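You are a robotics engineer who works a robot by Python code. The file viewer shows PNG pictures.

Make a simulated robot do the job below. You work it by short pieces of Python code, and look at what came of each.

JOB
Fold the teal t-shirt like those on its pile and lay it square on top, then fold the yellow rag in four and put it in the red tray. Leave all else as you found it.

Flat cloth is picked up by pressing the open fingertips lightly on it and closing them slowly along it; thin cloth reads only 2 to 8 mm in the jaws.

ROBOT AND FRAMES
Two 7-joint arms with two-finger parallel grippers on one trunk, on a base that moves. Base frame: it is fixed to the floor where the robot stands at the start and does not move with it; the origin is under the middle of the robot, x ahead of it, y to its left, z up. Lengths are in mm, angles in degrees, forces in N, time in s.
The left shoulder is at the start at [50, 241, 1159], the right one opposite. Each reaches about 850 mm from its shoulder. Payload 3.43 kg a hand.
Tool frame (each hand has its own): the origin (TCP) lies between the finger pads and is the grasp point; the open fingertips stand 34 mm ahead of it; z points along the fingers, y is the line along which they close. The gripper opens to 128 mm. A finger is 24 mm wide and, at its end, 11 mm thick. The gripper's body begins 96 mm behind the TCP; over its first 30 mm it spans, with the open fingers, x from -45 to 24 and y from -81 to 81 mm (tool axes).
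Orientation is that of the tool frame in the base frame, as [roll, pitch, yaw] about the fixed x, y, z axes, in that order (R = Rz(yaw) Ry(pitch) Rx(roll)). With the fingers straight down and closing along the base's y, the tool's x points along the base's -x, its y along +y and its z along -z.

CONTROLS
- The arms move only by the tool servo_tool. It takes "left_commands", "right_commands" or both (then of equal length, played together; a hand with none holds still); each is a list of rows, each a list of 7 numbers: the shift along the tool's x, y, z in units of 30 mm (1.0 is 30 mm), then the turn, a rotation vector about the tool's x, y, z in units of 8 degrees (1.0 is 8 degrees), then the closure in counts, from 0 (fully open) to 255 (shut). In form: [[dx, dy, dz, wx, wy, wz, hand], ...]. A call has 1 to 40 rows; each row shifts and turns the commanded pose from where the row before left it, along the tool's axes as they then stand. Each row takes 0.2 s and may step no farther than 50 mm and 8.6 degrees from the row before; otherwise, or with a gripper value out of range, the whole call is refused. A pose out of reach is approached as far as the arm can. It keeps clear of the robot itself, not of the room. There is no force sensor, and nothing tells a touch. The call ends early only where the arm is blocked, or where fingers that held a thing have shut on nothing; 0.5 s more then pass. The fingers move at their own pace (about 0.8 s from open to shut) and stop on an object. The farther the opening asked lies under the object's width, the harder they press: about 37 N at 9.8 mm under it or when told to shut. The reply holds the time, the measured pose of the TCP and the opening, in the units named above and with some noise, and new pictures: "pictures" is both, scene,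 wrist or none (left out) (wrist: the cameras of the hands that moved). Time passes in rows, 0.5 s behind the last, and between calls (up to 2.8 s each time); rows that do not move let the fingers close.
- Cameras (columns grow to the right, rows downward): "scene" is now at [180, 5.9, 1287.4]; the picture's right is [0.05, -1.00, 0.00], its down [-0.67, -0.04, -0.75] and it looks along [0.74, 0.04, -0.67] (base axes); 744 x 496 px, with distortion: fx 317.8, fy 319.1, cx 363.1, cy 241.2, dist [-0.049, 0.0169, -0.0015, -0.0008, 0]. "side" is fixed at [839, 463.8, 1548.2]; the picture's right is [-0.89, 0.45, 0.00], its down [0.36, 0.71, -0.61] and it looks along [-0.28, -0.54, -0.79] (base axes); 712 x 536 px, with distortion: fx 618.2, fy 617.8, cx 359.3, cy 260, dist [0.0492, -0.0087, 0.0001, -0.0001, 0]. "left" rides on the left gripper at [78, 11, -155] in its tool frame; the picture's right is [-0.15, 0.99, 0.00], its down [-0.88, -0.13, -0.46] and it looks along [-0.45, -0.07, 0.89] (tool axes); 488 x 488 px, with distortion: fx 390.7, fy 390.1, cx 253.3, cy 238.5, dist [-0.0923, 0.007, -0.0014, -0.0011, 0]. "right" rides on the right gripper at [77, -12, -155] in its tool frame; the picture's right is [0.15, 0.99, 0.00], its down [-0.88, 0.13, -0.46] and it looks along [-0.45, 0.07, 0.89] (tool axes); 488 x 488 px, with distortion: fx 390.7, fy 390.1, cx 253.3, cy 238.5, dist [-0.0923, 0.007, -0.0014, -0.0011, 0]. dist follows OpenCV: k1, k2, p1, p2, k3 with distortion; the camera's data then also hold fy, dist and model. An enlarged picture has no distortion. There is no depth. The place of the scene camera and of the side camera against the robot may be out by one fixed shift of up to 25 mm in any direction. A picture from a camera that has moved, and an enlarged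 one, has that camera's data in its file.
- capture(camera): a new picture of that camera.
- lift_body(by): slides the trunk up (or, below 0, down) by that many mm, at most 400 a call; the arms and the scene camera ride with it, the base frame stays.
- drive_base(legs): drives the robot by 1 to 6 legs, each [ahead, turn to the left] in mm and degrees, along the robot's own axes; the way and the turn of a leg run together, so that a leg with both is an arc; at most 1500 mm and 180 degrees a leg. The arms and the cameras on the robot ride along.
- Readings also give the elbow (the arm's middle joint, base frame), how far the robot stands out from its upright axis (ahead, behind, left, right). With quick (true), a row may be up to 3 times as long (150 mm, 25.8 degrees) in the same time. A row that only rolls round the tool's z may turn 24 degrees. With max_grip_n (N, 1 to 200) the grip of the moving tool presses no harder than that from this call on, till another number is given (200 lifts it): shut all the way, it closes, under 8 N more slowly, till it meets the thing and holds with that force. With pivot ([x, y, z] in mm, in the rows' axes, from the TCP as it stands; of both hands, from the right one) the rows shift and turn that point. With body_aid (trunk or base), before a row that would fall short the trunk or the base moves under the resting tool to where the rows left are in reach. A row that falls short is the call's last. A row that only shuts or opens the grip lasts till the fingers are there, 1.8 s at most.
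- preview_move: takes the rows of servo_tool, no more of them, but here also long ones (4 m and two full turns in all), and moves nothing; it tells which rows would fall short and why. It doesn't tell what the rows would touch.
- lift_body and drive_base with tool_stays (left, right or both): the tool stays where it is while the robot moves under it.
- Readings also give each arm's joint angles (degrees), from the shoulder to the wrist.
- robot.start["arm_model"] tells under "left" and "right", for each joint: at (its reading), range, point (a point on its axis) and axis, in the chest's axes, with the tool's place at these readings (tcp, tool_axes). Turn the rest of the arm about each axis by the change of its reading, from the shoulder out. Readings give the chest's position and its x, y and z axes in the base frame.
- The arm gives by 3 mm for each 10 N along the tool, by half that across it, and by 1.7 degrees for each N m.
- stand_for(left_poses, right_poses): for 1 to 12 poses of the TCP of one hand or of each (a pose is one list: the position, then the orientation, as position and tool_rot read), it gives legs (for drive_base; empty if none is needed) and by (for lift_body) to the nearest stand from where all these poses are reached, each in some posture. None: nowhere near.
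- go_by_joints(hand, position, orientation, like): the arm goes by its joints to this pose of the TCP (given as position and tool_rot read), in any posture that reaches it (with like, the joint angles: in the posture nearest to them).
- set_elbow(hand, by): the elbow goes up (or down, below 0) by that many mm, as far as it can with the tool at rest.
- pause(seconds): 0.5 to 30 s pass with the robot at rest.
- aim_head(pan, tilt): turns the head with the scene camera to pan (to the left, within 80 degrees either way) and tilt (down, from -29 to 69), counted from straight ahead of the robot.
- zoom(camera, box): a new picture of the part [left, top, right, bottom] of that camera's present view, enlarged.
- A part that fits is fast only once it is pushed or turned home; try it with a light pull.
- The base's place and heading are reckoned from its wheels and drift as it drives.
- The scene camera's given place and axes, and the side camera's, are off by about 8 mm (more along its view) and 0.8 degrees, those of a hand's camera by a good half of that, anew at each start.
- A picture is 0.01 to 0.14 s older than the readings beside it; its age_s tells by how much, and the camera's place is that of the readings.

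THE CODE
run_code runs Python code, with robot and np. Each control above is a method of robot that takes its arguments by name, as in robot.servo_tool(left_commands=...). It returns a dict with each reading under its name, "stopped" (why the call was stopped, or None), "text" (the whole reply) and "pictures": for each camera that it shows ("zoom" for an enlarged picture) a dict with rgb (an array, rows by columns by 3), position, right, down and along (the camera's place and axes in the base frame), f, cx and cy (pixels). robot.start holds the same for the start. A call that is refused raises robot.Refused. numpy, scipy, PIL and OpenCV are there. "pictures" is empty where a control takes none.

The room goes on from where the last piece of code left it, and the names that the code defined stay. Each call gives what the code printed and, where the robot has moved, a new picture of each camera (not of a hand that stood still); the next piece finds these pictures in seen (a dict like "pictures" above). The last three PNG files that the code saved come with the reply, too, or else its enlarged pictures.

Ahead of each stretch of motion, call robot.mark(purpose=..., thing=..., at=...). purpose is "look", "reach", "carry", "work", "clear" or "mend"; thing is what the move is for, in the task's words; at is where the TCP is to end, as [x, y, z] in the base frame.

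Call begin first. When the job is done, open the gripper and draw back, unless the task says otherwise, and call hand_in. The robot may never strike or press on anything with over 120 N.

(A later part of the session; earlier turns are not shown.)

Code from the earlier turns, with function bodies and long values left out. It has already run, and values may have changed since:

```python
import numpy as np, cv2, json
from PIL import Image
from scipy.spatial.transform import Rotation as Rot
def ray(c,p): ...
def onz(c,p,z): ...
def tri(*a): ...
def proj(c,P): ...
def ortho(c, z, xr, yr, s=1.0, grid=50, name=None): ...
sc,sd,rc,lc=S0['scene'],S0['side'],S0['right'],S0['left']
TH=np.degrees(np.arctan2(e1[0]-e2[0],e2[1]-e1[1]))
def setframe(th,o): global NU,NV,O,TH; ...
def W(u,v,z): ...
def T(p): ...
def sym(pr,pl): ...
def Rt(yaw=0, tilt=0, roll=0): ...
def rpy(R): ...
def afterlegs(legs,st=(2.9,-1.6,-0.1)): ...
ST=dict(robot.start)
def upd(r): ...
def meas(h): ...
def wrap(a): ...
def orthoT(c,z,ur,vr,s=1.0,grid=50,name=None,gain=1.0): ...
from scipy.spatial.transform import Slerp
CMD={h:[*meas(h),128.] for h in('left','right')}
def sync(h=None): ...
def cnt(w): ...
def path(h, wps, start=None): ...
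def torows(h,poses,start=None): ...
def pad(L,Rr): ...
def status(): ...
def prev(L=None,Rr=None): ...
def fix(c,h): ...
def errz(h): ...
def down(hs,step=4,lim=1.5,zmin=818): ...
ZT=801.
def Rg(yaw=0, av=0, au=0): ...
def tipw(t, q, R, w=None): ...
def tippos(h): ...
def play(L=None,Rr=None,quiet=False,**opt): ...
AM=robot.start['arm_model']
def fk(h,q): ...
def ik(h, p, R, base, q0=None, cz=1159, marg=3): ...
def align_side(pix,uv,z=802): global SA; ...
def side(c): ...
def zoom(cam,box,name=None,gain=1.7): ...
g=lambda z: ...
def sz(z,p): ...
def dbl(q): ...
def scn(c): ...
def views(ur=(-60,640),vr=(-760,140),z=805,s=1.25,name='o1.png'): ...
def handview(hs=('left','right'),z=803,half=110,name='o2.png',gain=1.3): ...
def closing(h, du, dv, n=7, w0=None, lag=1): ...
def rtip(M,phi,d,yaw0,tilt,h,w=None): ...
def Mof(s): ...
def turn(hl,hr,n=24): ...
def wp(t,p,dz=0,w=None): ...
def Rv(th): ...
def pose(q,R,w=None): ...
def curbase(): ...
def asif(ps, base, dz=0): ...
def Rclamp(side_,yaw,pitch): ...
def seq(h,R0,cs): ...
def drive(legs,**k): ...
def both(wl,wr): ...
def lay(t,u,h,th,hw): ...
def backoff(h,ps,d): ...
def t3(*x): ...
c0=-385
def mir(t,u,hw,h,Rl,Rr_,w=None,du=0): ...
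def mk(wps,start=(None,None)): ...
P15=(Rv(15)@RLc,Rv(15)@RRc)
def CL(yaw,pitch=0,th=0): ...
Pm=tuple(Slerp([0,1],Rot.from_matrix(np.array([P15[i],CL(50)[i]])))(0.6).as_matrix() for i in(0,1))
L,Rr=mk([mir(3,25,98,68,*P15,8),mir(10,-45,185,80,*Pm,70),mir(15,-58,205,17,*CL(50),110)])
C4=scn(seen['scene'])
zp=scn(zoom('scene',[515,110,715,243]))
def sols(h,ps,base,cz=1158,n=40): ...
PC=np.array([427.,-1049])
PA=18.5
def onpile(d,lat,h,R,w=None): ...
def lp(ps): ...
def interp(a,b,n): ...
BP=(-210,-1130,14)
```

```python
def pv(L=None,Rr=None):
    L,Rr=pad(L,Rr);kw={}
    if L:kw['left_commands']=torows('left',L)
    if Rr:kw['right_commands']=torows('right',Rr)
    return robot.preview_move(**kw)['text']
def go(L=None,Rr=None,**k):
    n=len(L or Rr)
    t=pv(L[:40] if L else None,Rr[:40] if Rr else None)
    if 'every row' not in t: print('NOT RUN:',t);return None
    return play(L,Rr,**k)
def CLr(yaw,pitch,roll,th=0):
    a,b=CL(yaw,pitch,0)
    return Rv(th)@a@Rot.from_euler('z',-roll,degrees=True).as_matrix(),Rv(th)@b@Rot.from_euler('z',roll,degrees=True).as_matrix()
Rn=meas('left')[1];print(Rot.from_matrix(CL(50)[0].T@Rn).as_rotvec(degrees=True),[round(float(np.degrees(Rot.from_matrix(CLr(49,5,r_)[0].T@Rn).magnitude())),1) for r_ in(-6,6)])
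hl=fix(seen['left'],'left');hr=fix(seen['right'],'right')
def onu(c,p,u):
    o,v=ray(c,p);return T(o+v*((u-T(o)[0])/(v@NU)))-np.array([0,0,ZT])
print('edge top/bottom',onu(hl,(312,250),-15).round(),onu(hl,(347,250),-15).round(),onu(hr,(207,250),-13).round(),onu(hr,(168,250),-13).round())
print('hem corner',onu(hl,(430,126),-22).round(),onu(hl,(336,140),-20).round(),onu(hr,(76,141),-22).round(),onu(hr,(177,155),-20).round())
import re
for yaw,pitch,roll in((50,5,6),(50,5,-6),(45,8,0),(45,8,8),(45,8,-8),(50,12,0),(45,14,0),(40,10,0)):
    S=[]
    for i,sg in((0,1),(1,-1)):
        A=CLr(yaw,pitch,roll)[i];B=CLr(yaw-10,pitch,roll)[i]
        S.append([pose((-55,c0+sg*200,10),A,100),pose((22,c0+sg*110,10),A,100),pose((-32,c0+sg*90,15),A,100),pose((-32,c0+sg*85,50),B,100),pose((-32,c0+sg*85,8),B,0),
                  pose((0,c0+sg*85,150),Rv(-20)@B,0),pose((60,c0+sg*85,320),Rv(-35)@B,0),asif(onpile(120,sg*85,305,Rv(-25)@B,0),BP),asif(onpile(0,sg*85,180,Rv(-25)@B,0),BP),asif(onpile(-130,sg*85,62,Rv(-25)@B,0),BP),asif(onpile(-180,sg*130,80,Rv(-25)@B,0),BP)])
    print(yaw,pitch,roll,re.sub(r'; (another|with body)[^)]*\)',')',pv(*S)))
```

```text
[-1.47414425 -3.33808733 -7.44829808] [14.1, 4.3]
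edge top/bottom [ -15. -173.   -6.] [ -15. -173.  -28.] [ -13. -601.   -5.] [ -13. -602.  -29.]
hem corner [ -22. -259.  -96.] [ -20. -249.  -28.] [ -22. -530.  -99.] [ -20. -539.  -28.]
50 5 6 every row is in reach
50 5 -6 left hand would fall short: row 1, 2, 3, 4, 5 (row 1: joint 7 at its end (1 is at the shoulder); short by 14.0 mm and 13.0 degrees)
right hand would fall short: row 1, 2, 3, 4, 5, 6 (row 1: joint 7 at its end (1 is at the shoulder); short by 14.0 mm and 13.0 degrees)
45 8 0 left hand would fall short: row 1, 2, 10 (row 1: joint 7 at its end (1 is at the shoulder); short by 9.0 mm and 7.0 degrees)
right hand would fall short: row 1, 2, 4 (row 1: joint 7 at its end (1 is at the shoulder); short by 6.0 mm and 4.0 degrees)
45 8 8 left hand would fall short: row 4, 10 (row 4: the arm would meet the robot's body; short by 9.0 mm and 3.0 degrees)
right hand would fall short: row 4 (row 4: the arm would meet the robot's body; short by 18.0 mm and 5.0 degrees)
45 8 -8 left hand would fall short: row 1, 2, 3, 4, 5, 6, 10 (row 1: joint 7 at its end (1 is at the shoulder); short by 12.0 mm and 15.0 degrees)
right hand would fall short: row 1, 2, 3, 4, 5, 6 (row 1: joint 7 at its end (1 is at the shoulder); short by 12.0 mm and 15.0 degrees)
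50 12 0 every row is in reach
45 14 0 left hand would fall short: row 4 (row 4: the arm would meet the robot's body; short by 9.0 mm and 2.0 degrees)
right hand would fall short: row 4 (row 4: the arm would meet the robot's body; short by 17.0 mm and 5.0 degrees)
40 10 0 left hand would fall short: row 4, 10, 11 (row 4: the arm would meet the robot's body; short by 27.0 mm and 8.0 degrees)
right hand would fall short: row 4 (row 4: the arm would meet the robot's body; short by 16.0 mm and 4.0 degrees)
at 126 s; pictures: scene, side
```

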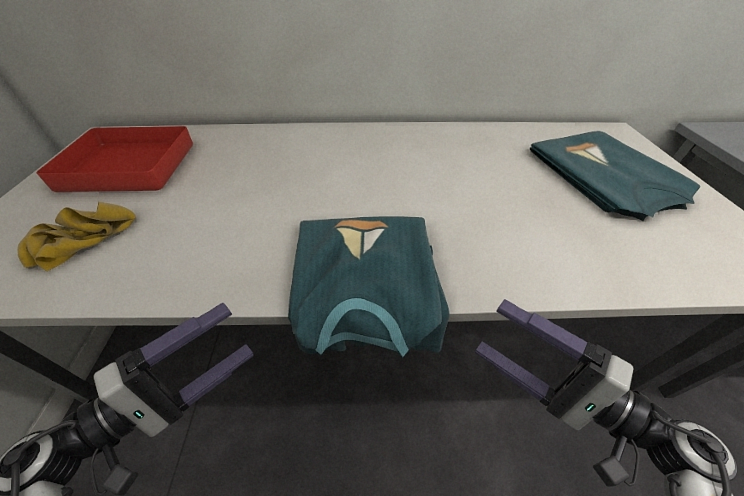

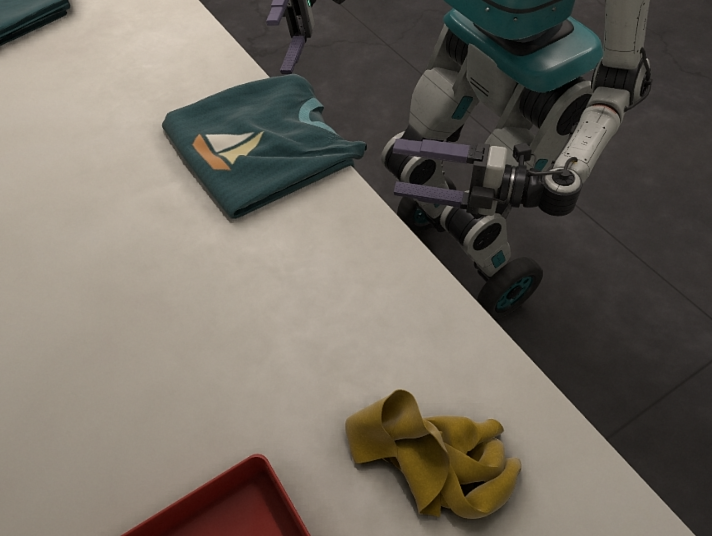

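```python
GA=CLr(50,11,2)
L=path('left',[tipw(3,(-48,-198,10),GA[0],120),tipw(8,(26,-286,10),GA[0],120)]);Rr=path('right',[tipw(3,(-48,-588,10),GA[1],120),tipw(8,(28,-498,10),GA[1],120)])
def corners(ps,pts): return np.array([T(ps[0]+ps[1]@np.array(q))-np.array([0,0,ZT]) for q in pts]).round()
p=L[-1];sy=1 if p[1][2,1]<0 else -1
print('lower pad',corners(p,[(x,sy*60,z) for z in(34,-40) for x in(-12,12)]).tolist())
print('body',corners(p,[(x,y,-96) for y in(-30,0,30) for x in(-45,)]).tolist())
robot.mark(purpose='reach',thing='teal t-shirt',at=L[-1][0].tolist())
r=go(L,Rr)
```

```text
lower pad [[26.0, -271.0, -49.0], [8.0, -286.0, -48.0], [-21.0, -215.0, -35.0], [-39.0, -231.0, -34.0]]
body [[-17.0, -163.0, 63.0], [-22.0, -159.0, 33.0], [-26.0, -155.0, 4.0]]
left uvz [   4.3 -260.9  816.5] err [-0.3 -0.4 -1. ] rot err 0.3 w 120.0 q [-5.9, 1.9, 10.1, 102.3, -103.7, 62.1, -163.9] elbow [-440. -135.  847.]
right uvz [   7.6 -523.6  817.2] err [ 1.  -0.1 -0.3] rot err 0.3 w 119.5 q [-5.7, 4.2, 9.4, 101.8, -102.0, 60.8, -163.5] elbow [-438. -656.  847.]
base [-475. -388.] 0.3 chest z 1156.8 t 128.3
tips [  25.7 -286.4    8.8] [  29.  -498.1    9.5]
at 128 s; pictures: scene, right, left, side
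```

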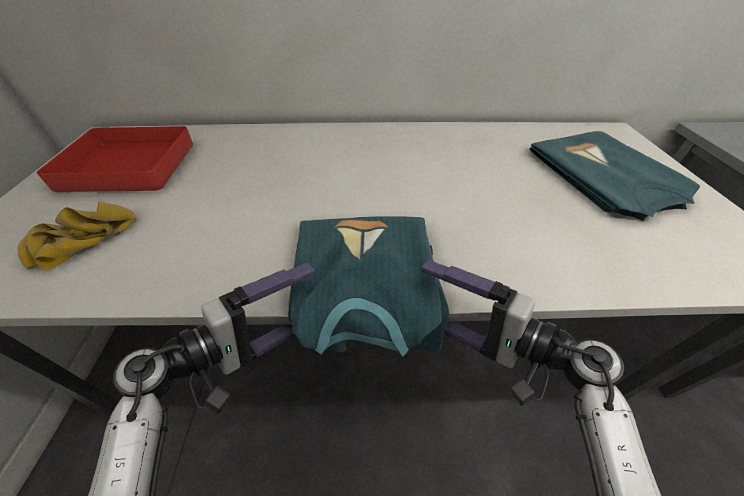

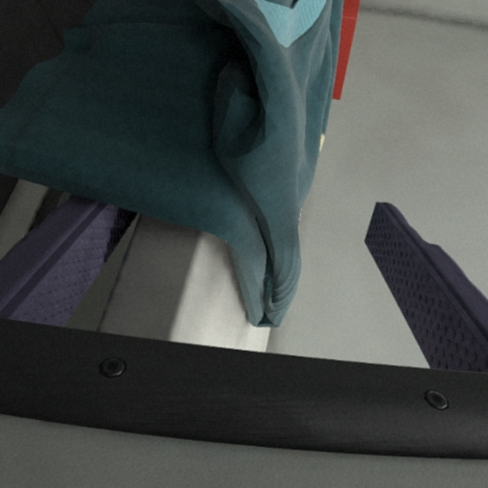

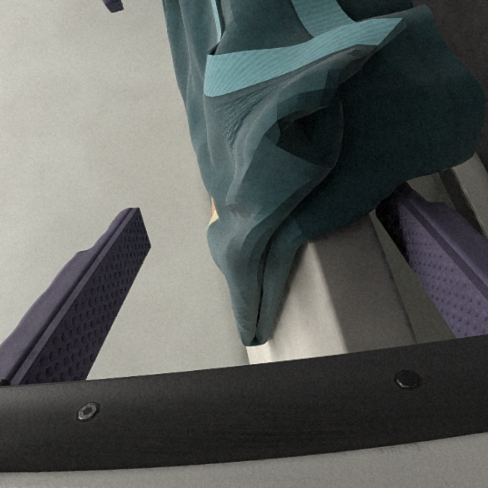

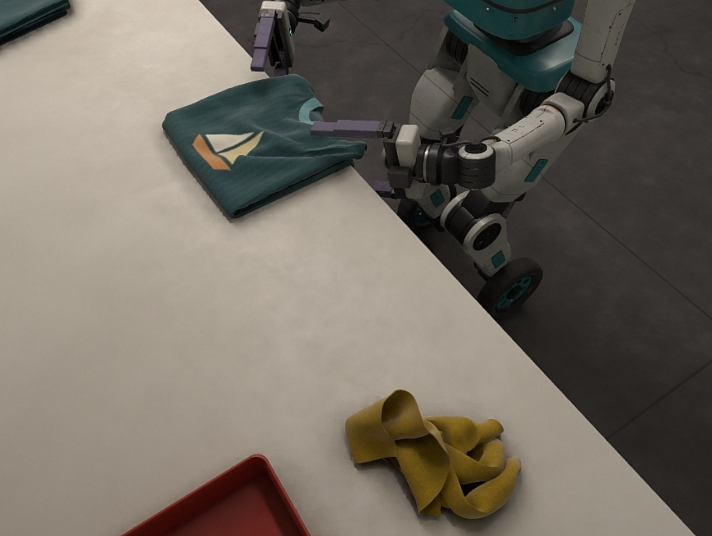

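```python
L=path('left',[tipw(3,(2,-292,16),GA[0],120),tipw(6,(-26,-301,22),GA[0],120),tipw(10,(-30,-307,22),GA[0],56)]);Rr=path('right',[tipw(3,(4,-490,16),GA[1],120),tipw(6,(-24,-478,22),GA[1],120),tipw(10,(-28,-470,22),GA[1],56)])
robot.mark(purpose='reach',thing='teal t-shirt',at=L[-1][0].tolist())
r=go(L,Rr)
a=zoom('scene',[230,250,510,440],'z1.png');b=zoom('side',[200,30,440,210],'z2.png')
```

```text
left uvz [ -51.1 -281.4  828.9] err [ 0.3 -0.  -0.6] rot err 0.4 w 56.6 q [-16.2, -0.7, 8.9, 113.9, -105.5, 61.6, -162.7] elbow [-496. -149.  854.]
right uvz [ -48.9 -495.9  829.1] err [ 0.6 -0.3 -0.4] rot err 0.5 w 56.2 q [-16.5, 0.7, 7.6, 114.2, -105.6, 59.4, -161.6] elbow [-496. -637.  855.]
base [-475. -388.] 0.3 chest z 1157.6 t 131.3
tips [ -29.9 -307.1   21.2] [ -27.4 -470.5   21.3]
at 131 s; pictures: scene, right, left, side, z1.png, z2.png
```

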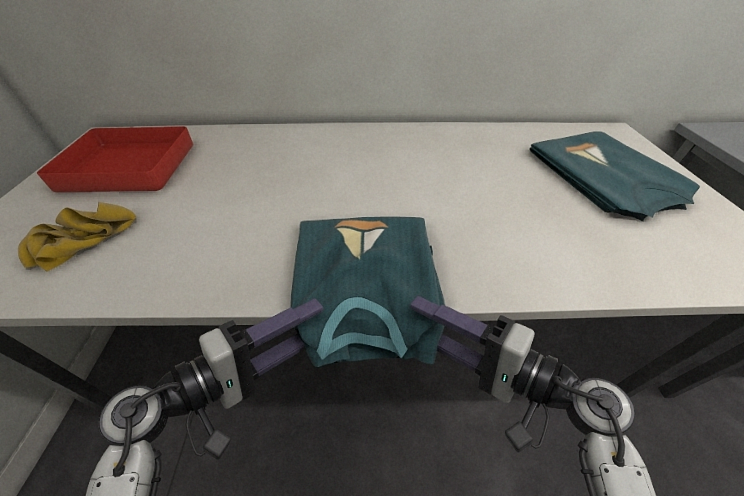

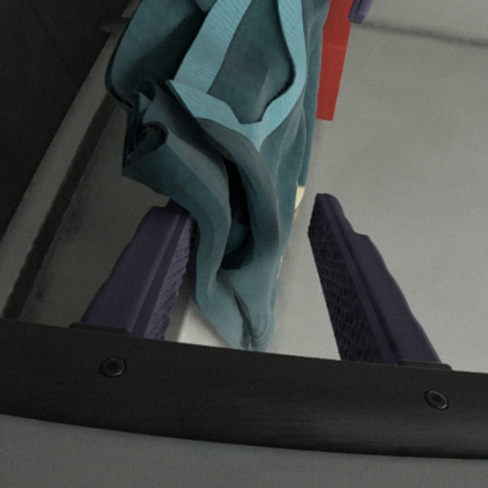

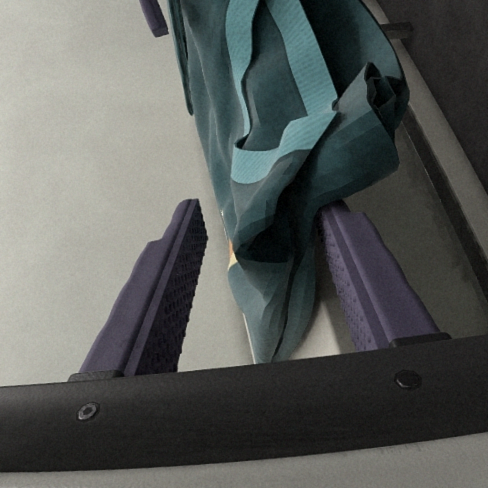

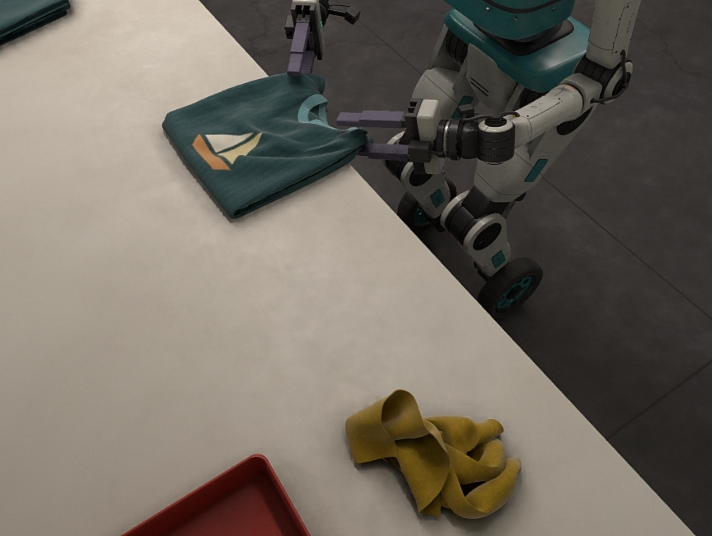

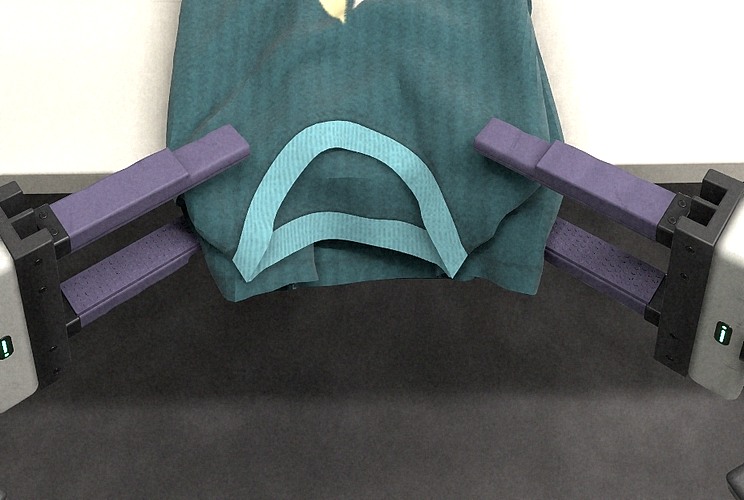

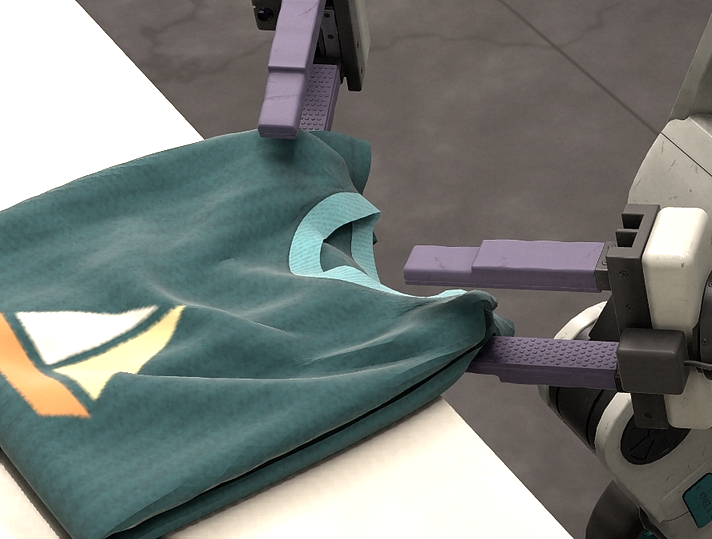

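```python
L=path('left',[tipw(4,(-30,-307,9),GA[0],0),tipw(6,(-30,-307,9.5),GA[0],0)]);Rr=path('right',[tipw(4,(-28,-470,9),GA[1],0),tipw(6,(-28,-470,9.5),GA[1],0)])
robot.mark(purpose='carry',thing='teal t-shirt',at=pose((90,-302,290),GA[0])[0].tolist())
r=go(L,Rr)
c0=-388.5
def GT(th): return Rv(th)@GA[0],Rv(th)@GA[1]
L,Rr=mk([mir(6,10,85,130,*GT(-25),du=2),mir(13,120,86,300,*GT(-48),du=2)])
print(pv(L+[asif(onpile(120,86,300,GT(-40)[0],0),BP),asif(onpile(0,86,180,GT(-30)[0],0),BP),asif(onpile(-110,86,62,GT(-20)[0],0),BP)],Rr+[asif(onpile(120,-86,300,GT(-40)[1],0),BP),asif(onpile(0,-86,180,GT(-30)[1],0),BP),asif(onpile(-110,-86,62,GT(-20)[1],0),BP)]))
```

```text
left uvz [ -51.5 -281.4  815.8] err [-0.1  0.  -1.2] rot err 0.4 w 8.4 q [-16.4, -0.7, 8.9, 111.5, -104.2, 60.9, -165.4] elbow [-496. -149.  855.]
right uvz [ -49.6 -495.9  816.1] err [-0.1 -0.4 -0.9] rot err 0.5 w 8.2 q [-16.6, 0.7, 7.5, 111.8, -104.0, 58.8, -164.5] elbow [-497. -637.  855.]
base [-475. -388.] 0.3 chest z 1157.7 t 133.2
tips [ -30.3 -307.1    8.1] [ -28.2 -470.4    8.3]
right hand would fall short: row 14, 15 (row 14: the arm is stretched; short by 46.0 mm and 2.0 degrees; another posture of the arm reaches the last pose; with body_aid the robot looks for a place from which the rows are in reach)
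at 133 s; pictures: scene, right, left, side
```

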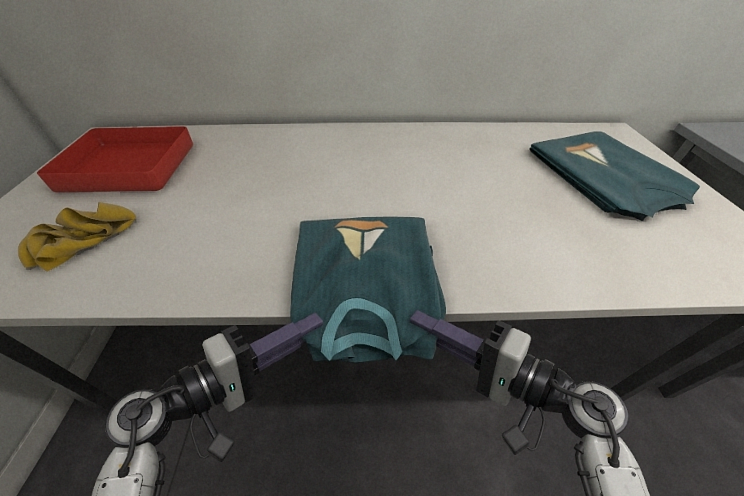

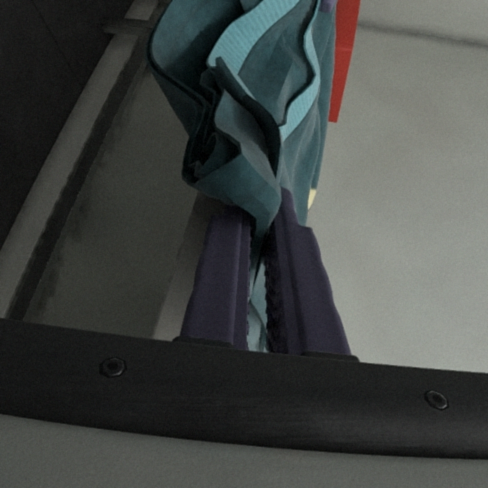

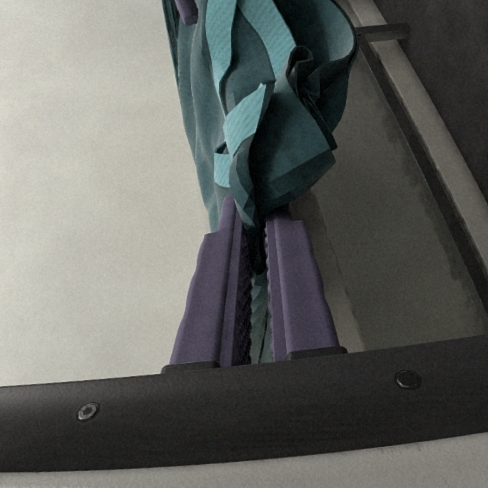

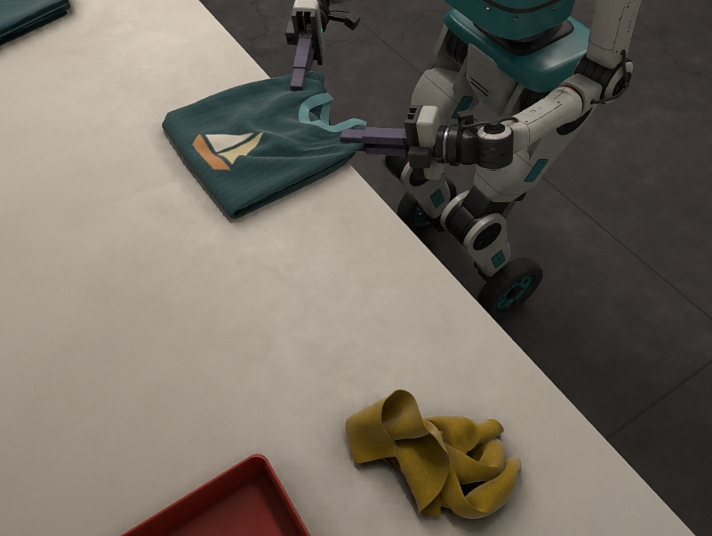

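```python
L,Rr=mk([mir(6,15,85,140,*GT(-22),du=2),mir(11,60,86,260,*GT(-38),du=2),mir(15,60,86,325,*GT(-42),du=2)])
r=go(L,Rr)
a=zoom('scene',[230,60,510,300],'z1.png');b=zoom('side',[100,0,420,240],'z2.png')
```

```text
left uvz [  49.8 -278.2 1143.8] err [ 1.4 -1.3 -1.4] rot err 0.3 w 8.2 q [59.0, 24.9, -13.6, 101.1, -101.1, 97.2, -65.3] elbow [-175.  -21. 1027.]
right uvz [  52.  -498.6 1144.5] err [ 1.6  1.4 -0.7] rot err 0.4 w 8.2 q [58.9, 23.8, -12.8, 101.0, -102.4, 98.1, -65.2] elbow [-172. -751. 1026.]
base [-475. -388.] 0.3 chest z 1156.2 t 136.9
tips [  61.3 -303.7  323.5] [  63.6 -473.2  324.2]
at 138 s; pictures: scene, right, left, side, z1.png, z2.png
```

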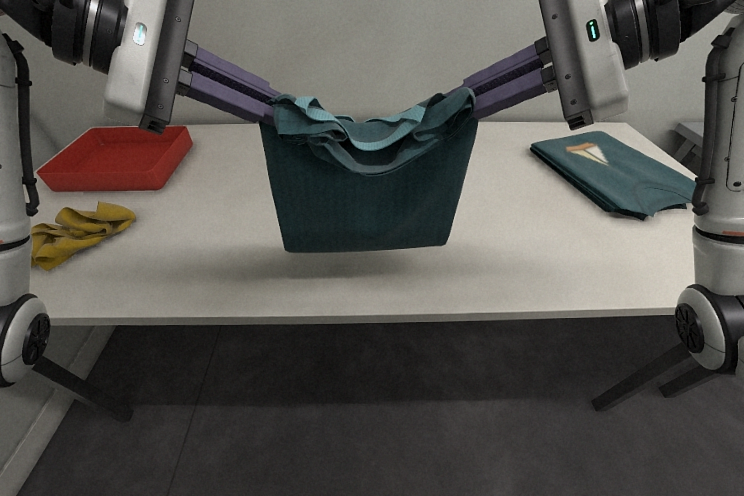

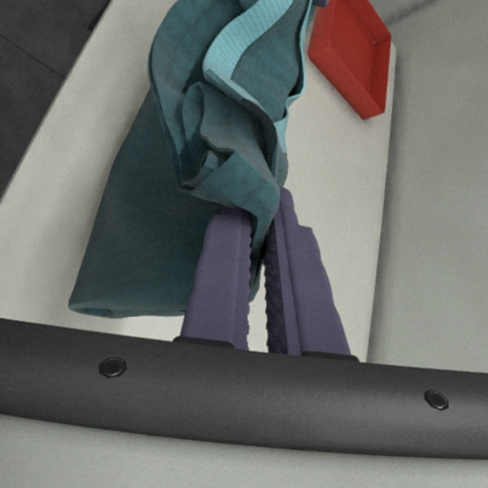

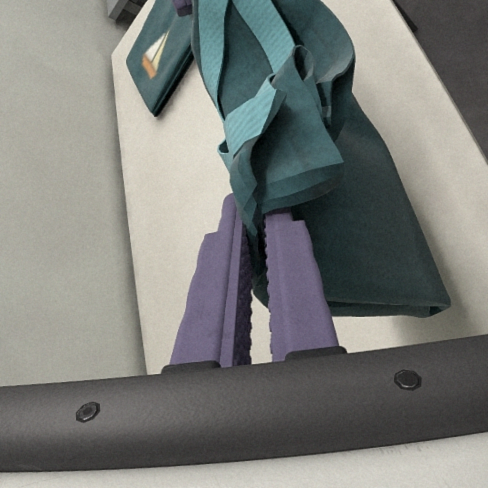

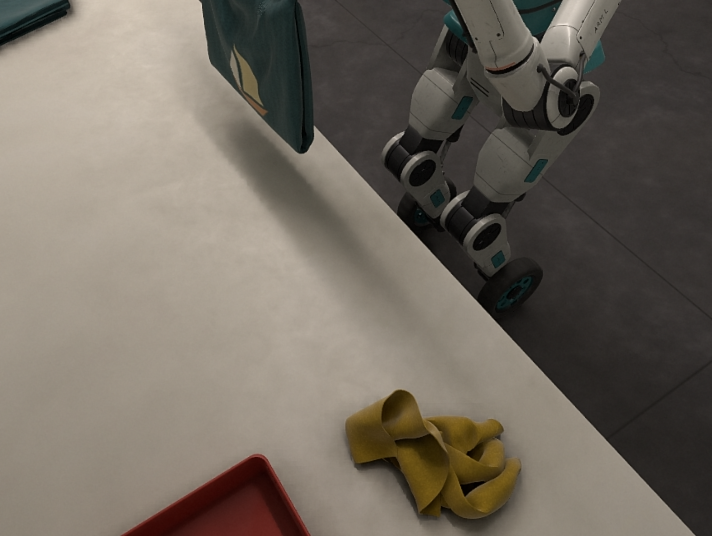

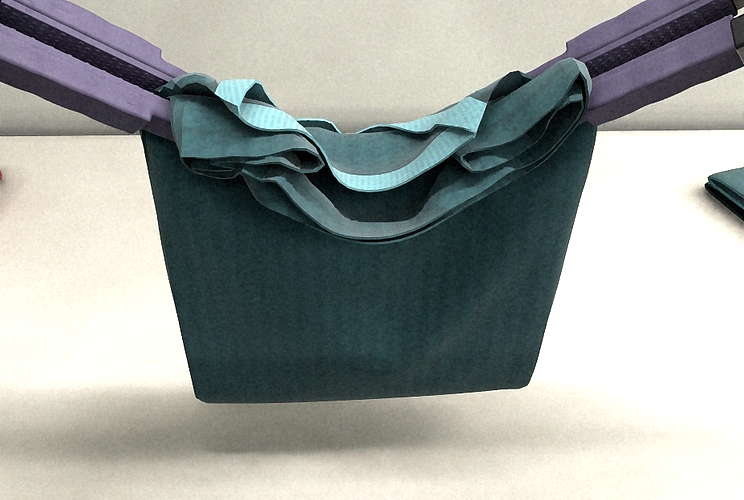

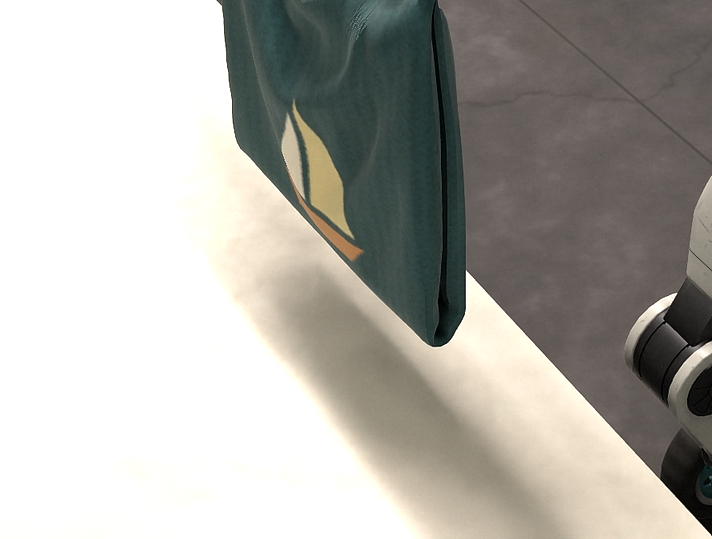

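```python
hl=fix(seen['left'],'left');hr=fix(seen['right'],'right')
print('bottom L',t3((scn(a),(200,400)),(hl,(440,312))),t3((scn(a),(200,400)),(side(b),(437,346))),'bottom R',t3((scn(a),(526,386)),(hr,(76,310))))
L,Rr=mk([mir(3,60,97,325,*GT(-45),du=2)])
robot.mark(purpose='carry',thing='teal t-shirt',at=onpile(-97,97,62,GT(-40)[0])[0].tolist())
r=go(L,Rr)
b0=curbase();tg=(-520,-1165)
an=np.degrees(np.arctan2(tg[1]-b0[1],tg[0]-b0[0]));d=np.hypot(tg[1]-b0[1],tg[0]-b0[0])
r=drive([[0,an-b0[2]],[d,0],[0,14-an]])
```

```text
bottom L (array([  75., -250.,   64.]), [4.6, 4.6]) (array([  81., -252.,   64.]), [8.8, 8.8]) bottom R (array([  81., -529.,   73.]), [0.5, 0.5])
left uvz [  51.1 -267.9 1144.4] err [ 1.7 -2.  -1.4] rot err 0.5 w 8.2 q [60.0, 25.4, -13.1, 98.2, -99.0, 99.2, -65.0] elbow [-174.  -19. 1033.]
right uvz [  52.2 -509.2 1144.5] err [ 0.7  1.9 -1.3] rot err 0.2 w 8.2 q [60.3, 27.2, -15.0, 98.7, -98.0, 97.0, -64.6] elbow [-175. -768. 1036.]
base [-475. -388.] 0.3 chest z 1157.2 t 138.8
tips [  61.4 -293.5  323.6] [  62.8 -483.7  323.7]
[] None
left uvz [ -64.  -929.1 1144.1] err [0. 0. 0.] rot err 0.0 w 7.9 q [60.1, 25.6, -13.4, 98.6, -99.2, 99.2, -64.6] elbow [-343. -742. 1034.]
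right uvz [   -1.6 -1162.5  1144.2] err [0. 0. 0.] rot err 0.0 w 8.0 q [60.6, 27.4, -15.3, 98.7, -98.1, 97.0, -63.8] elbow [ -158. -1470.  1038.]
base [ -545. -1177.] 14.6 chest z 1157.2 t 152.0
tips [ -47.5 -951.1  323.1] [    2.5 -1135.2   323.3]
at 152 s; pictures: scene, right, left, side
```

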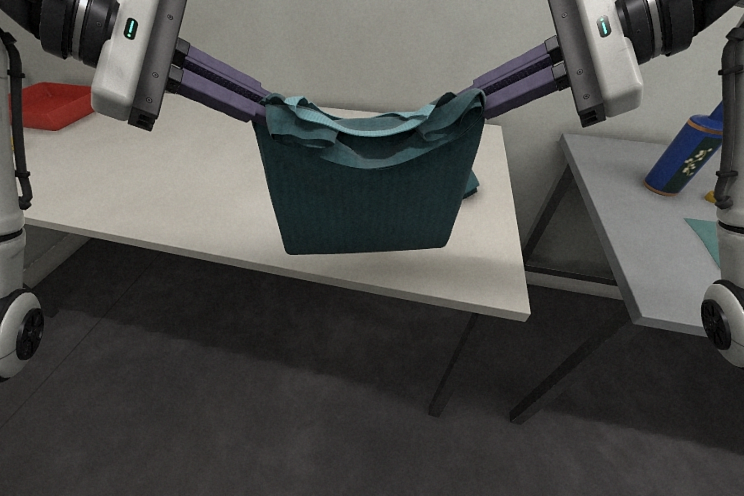

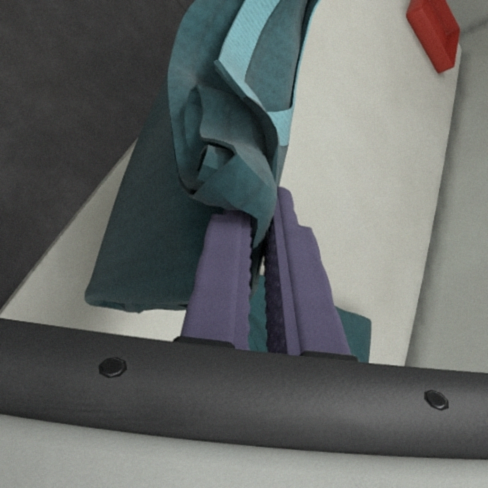

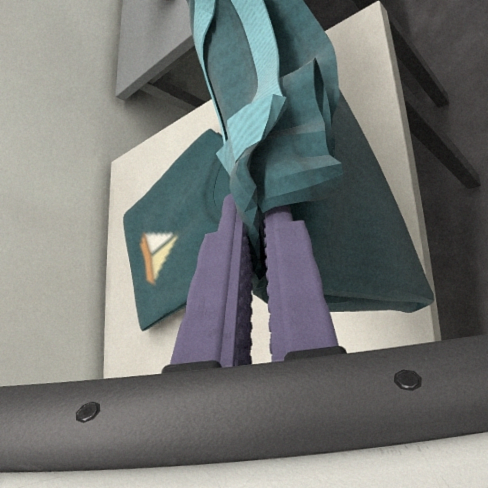

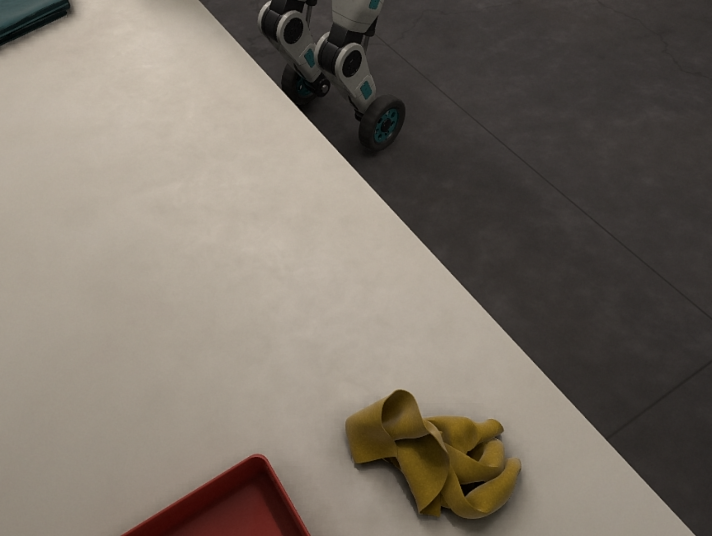

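```python
C5=scn(seen['scene']);hl=fix(seen['left'],'left');hr=fix(seen['right'],'right')
print('scene edge',[T(onz(C5,p,ZT)).round()[:2] for p in((60,226),(300,272),(530,314),(501,126))],'leg',T(onz(C5,(434,415),0)).round(),T(onz(C5,(515,421),0)).round())
print('left cam edge',[T(onz(hl,p,ZT)).round()[:2] for p in((433,300),(380,2),(111,162))])
print('corner',t3((C5,(530,314)),(hl,(380,2))),t3((C5,(501,126)),(hl,(111,162))))
print('pile far corners',[T(onz(hl,p,836)).round()[:2] for p in((141,328),(124,214),(212,130))],t3((hl,(124,214)),(hr,(371,319))))
zl=zoom('left',[90,100,290,350],'z1.png',1.3)
_=orthoT(fix(zl,'left') if False else hl,836,(-100,800),(-1450,-700),s=1.2,name='o1.png')
```

```text
scene edge [array([ -55., -325.]), array([ -38., -914.]), array([  -26., -1341.]), array([  725., -1327.])] leg [   32. -1296.     0.] [   83. -1591.     0.]
left cam edge [array([ -32., -918.]), array([  -23., -1355.]), array([  748., -1357.])]
corner (array([  -30., -1339.,    11.]), [4.0, 4.0]) (array([  675., -1320.,    29.]), [7.3, 7.3])
pile far corners [array([ 519., -909.]), array([  602., -1166.]), array([  304., -1257.])] (array([  271., -1049.,   217.]), [3.5, 3.5])
at 152 s; pictures: z1.png, o1.png
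```

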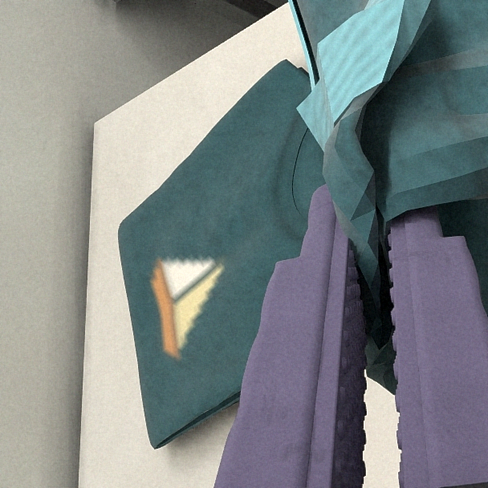

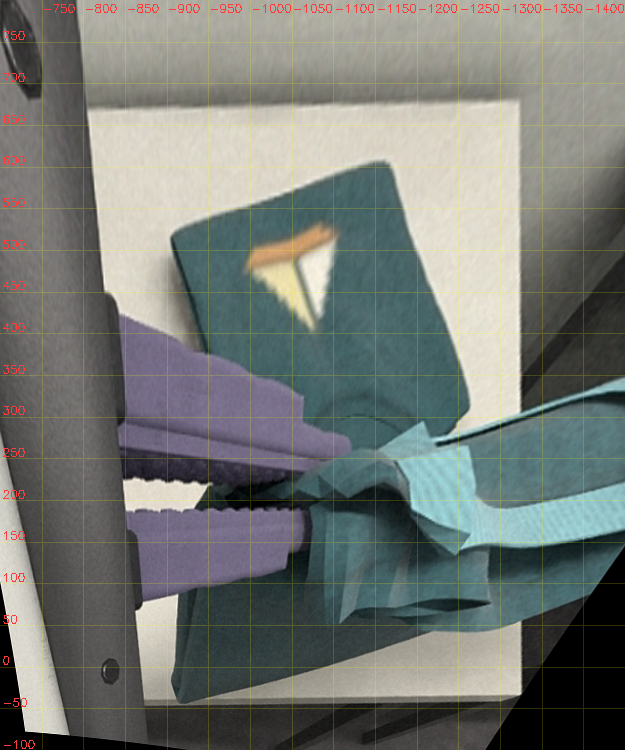

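```python
PC=np.array([410.,-1083]);PA=18.5
b0=curbase();legs=[[0,-11],[342,17]]
x,y,hh=afterlegs(legs,ST['robot x, y, heading']);t=T([x,y,0]);BP=(t[0],t[1],hh-TH);print(BP)
def pk(i,sg): return [asif(onpile(d,sg*96,h,GT(th)[i],0),BP) for d,h,th in((130,315,-22),(130,290,-22),(10,215,-30),(-97,75,-42),(-97,62,-30))]
print(pv(pk(0,1),pk(1,-1)))
r=robot.stand_for(left_poses=[lp(onpile(130,96,300,GT(-22)[0])),lp(onpile(-97,96,62,GT(-30)[0]))],right_poses=[lp(onpile(130,-96,300,GT(-22)[1])),lp(onpile(-97,-96,62,GT(-30)[1]))])
if r.get('legs') is not None:
    x,y,h=afterlegs(r['legs'],ST['robot x, y, heading']);print(r['legs'],r['by'],T([x,y,0]).round(),round(h-TH,1))
```

```text
(np.float64(-211.71917257634144), np.float64(-1105.6589504028386), np.float64(20.552922282941303))
every row is in reach
at 152 s; pictures: scene, side
```

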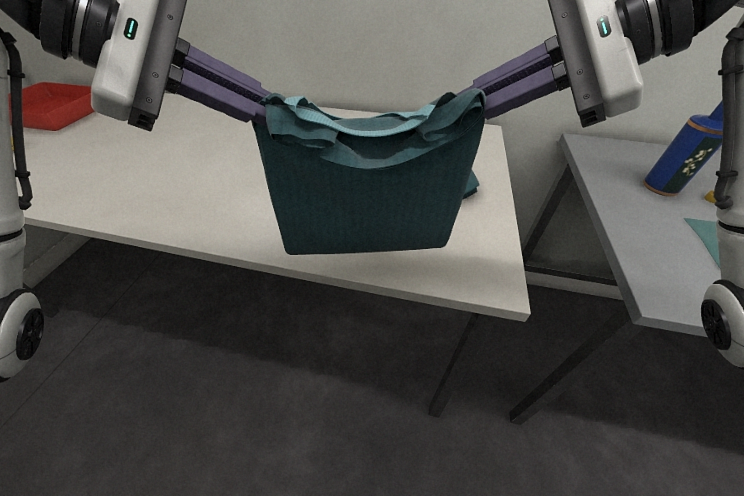

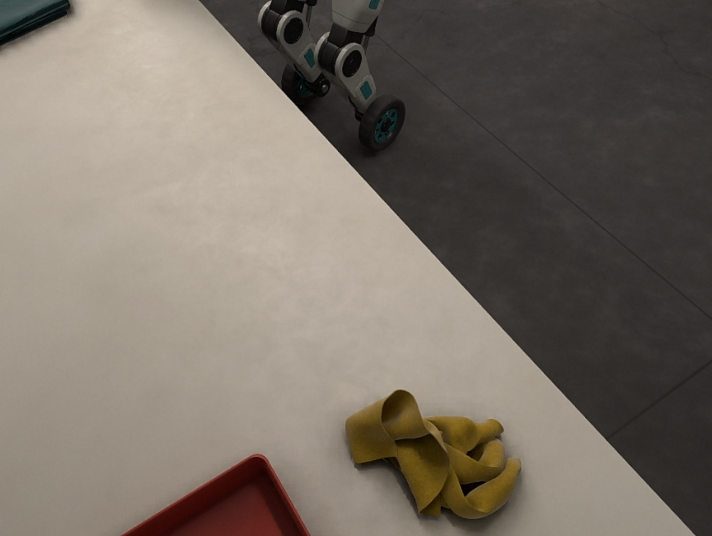

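```python
s=side(sd)
def inrobot(obs):
    A=np.zeros((3,3));b=np.zeros(3)
    for px,base in obs:
        o,v=ray(s,px);Rz=Rot.from_euler('z',TH+base[2],degrees=True).as_matrix()
        o=Rz.T@(o-W(base[0],base[1],0));v=Rz.T@v;M=np.eye(3)-np.outer(v,v);A+=M;b+=M@o
    return np.linalg.solve(A,b).round()
print('front-left',inrobot([((413,148),(-176,-388,0.2)),((536,90),(-475,-388,0.3))]))
print('rear-left',inrobot([((491,116),(-176,-388,0.2)),((603,63),(-475,-388,0.3))]))
print('hip axis',inrobot([((460,168),(-176,-388,0.2)),((572,113),(-475,-388,0.3))]))
for d in (0,40,70,100):
    r=robot.stand_for(left_poses=[lp(onpile(d,96,300,GT(-22)[0]))],right_poses=[lp(onpile(d,-96,300,GT(-22)[1]))])
    if r.get('legs') is not None:
        x,y,h=afterlegs(r['legs'],ST['robot x, y, heading']);print(d,r['legs'],r['by'],T([x,y,0]).round(),round(h-TH,1))
for h,i,sg in(('left',0,1),('right',1,-1)):
    q=None
    for ps in pk(i,sg):
        q,e,el=ik(h,ps[0],ps[1],curbase(),q);print(h,q,e,el)
```

```text
front-left [ 33. 135. 775.]
rear-left [-151.  138.  767.]
hip axis [-69. 162. 691.]
0 [[0.0, 11.3], [382.4, 0.0], [0.0, -11.3]] 0.0 [ -201. -1010.     0.] 14.6
40 [[0.0, 11.3], [382.4, 0.0], [0.0, -11.3]] 0.0 [ -201. -1010.     0.] 14.6
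70 [[0.0, 11.3], [382.4, 0.0], [0.0, -11.3]] 0.0 [ -201. -1010.     0.] 14.6
left [  75.   -1.  -32.   53. -115.   60.  -98.] 0.0 [-260. -870. 1093.]
left [  72.   -0.  -32.   54. -115.   59.  -99.] 0.0 [-264. -868. 1077.]
left [  52.    8.  -35.   90. -124.   67.  -76.] 0.0 [-321. -835.  981.]
left [  31.   14.  -40.  104. -129.   64.  -69.] 0.0 [-409. -827.  906.]
left [  25.   17.  -42.  107. -136.   53.  -76.] 0.0 [-441. -822.  892.]
right [  75.   32.  -12.   42.  -98.   86. -128.] 0.0 [ -143. -1488.  1109.]
right [  71.   32.  -11.   44.  -97.   85. -129.] 0.0 [ -147. -1490.  1093.]
right [  39.   41.    1.   82.  -91.   88. -111.] 0.0 [ -226. -1554.   992.]
right [  10.   40.   13.   95.  -90.   87. -111.] 0.0 [ -327. -1579.   931.]
right [   2.   35.   18.   98.  -91.   81. -124.] 0.0 [ -362. -1567.   909.]
at 152 s; pictures: scene, side
```

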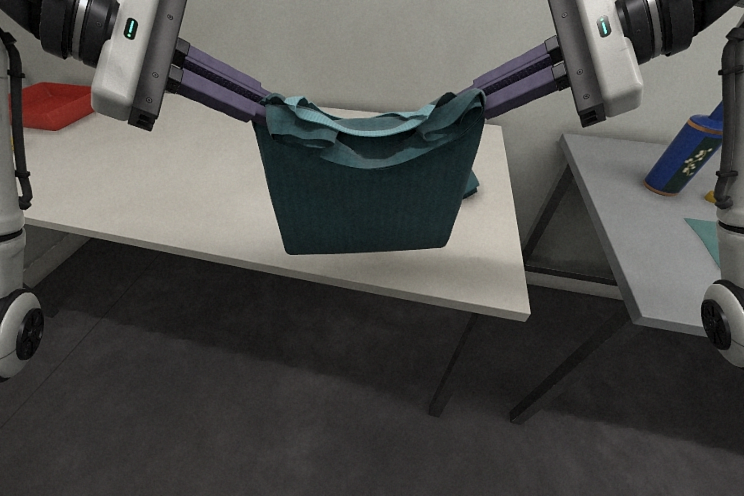

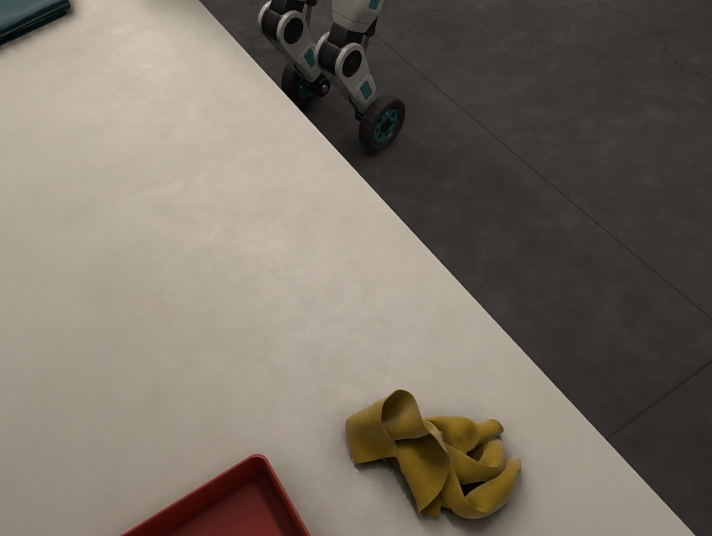

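```python
robot.mark(purpose='carry',thing='teal t-shirt',at=onpile(-97,97,62,GT(-40)[0])[0].tolist())
r=drive(legs)
hl=fix(robot.capture(camera='left')['pictures']['left'],'left');hr=fix(robot.capture(camera='right')['pictures']['right'],'right')
C6=scn(r['pictures']['scene'])
Image.fromarray(np.hstack([orthoT(c,836,(100,700),(-1380,-780),s=1.2) for c in(hl,hr,C6)])).save('o1.png')
```

```text
[] None
left uvz [ 241.9 -807.2 1143.9] err [0. 0. 0.] rot err 0.0 w 7.9 q [60.1, 25.6, -13.5, 98.6, -99.2, 99.1, -64.6] elbow [ -56. -652. 1034.]
right uvz [  328.6 -1032.   1143.8] err [0. 0. 0.] rot err 0.0 w 8.0 q [60.6, 27.4, -15.4, 98.6, -98.0, 96.9, -63.9] elbow [  205. -1355.  1038.]
base [ -207. -1109.] 20.5 chest z 1157.2 t 155.5
tips [ 260.6 -827.4  322.9] [  329.6 -1004.5   322.9]
at 156 s; pictures: scene, right, left, side, o1.png
```

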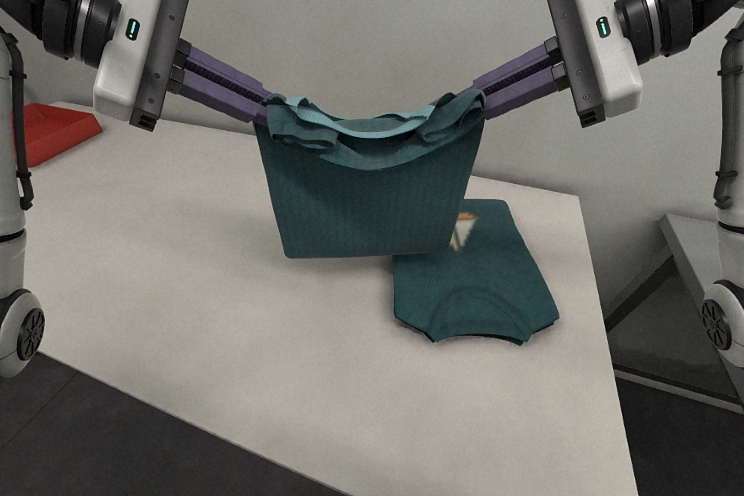

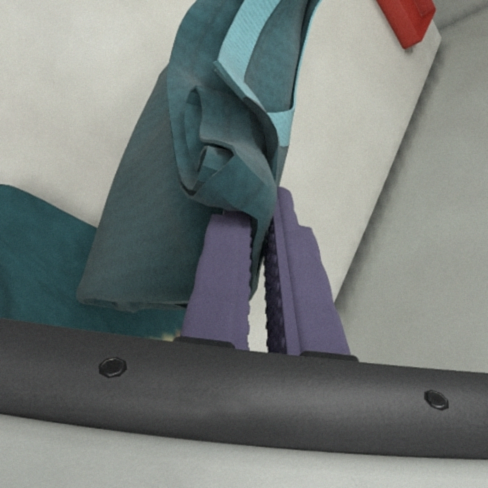

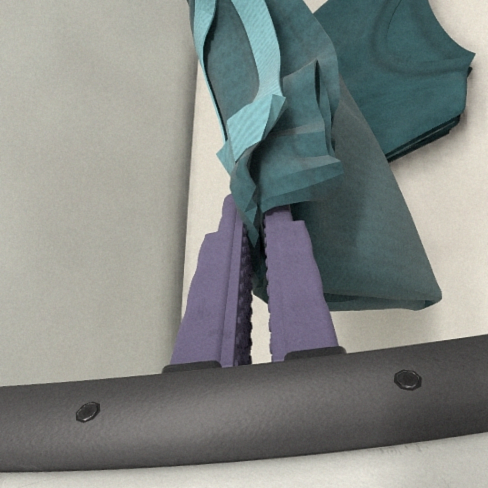

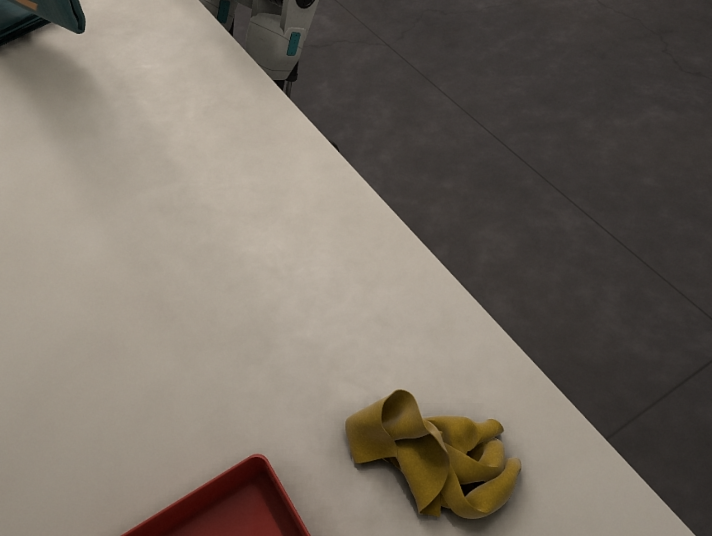

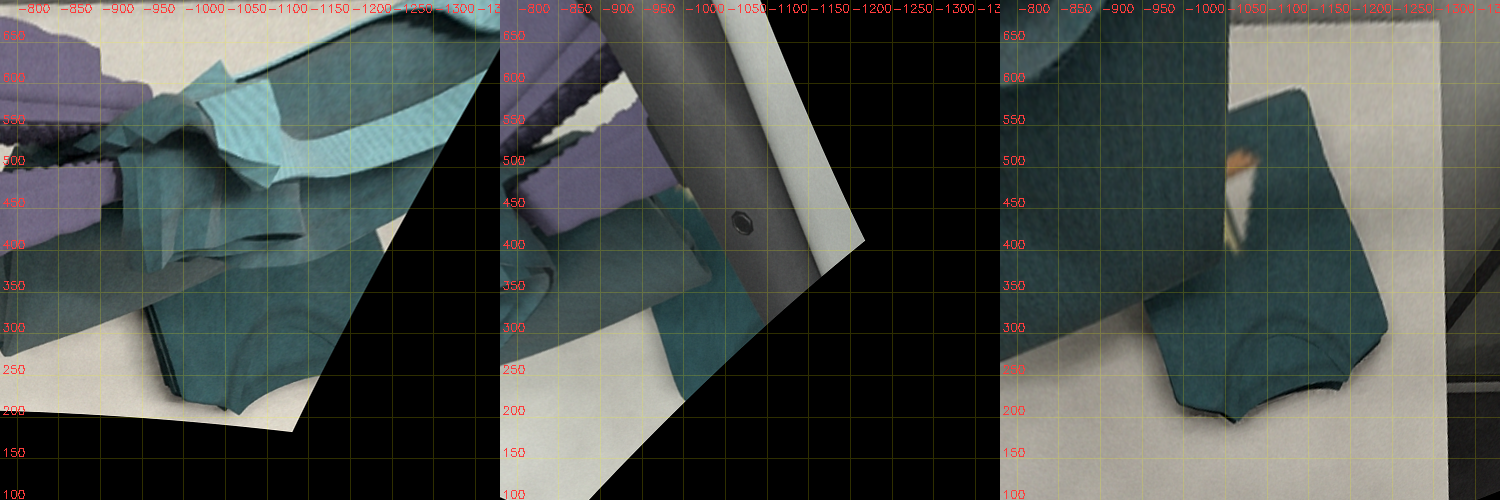

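```python
zs=scn(zoom('scene',[370,180,580,360],'z1.png',1.8));zl=zoom('left',[360,0,488,170],'z2.png',1.6)
C6=scn(robot.capture(camera='scene')['pictures']['scene']);hl=fix(robot.capture(camera='left')['pictures']['left'],'left');hr=fix(robot.capture(camera='right')['pictures']['right'],'right')
print('neck',t3((hl,(475,54)),(C6,(433,340))),'shoulder',t3((hl,(464,111)),(hr,(4,185))),t3((hl,(464,111)),(C6,(394,313))))
print('bottom',t3((C6,(287,257)),(hl,(432,306))),t3((C6,(446,248)),(hr,(88,303))))
```

```text
neck (array([  199., -1062.,    36.]), [3.6, 3.6]) shoulder (array([  221., -1000.,    33.]), [1.4, 1.4]) (array([ 216., -993.,   45.]), [1.7, 1.7])
bottom (array([ 253., -783.,   58.]), [3.6, 3.6]) (array([  357., -1043.,    73.]), [0.8, 0.8])
at 161 s; pictures: z1.png, z2.png
```

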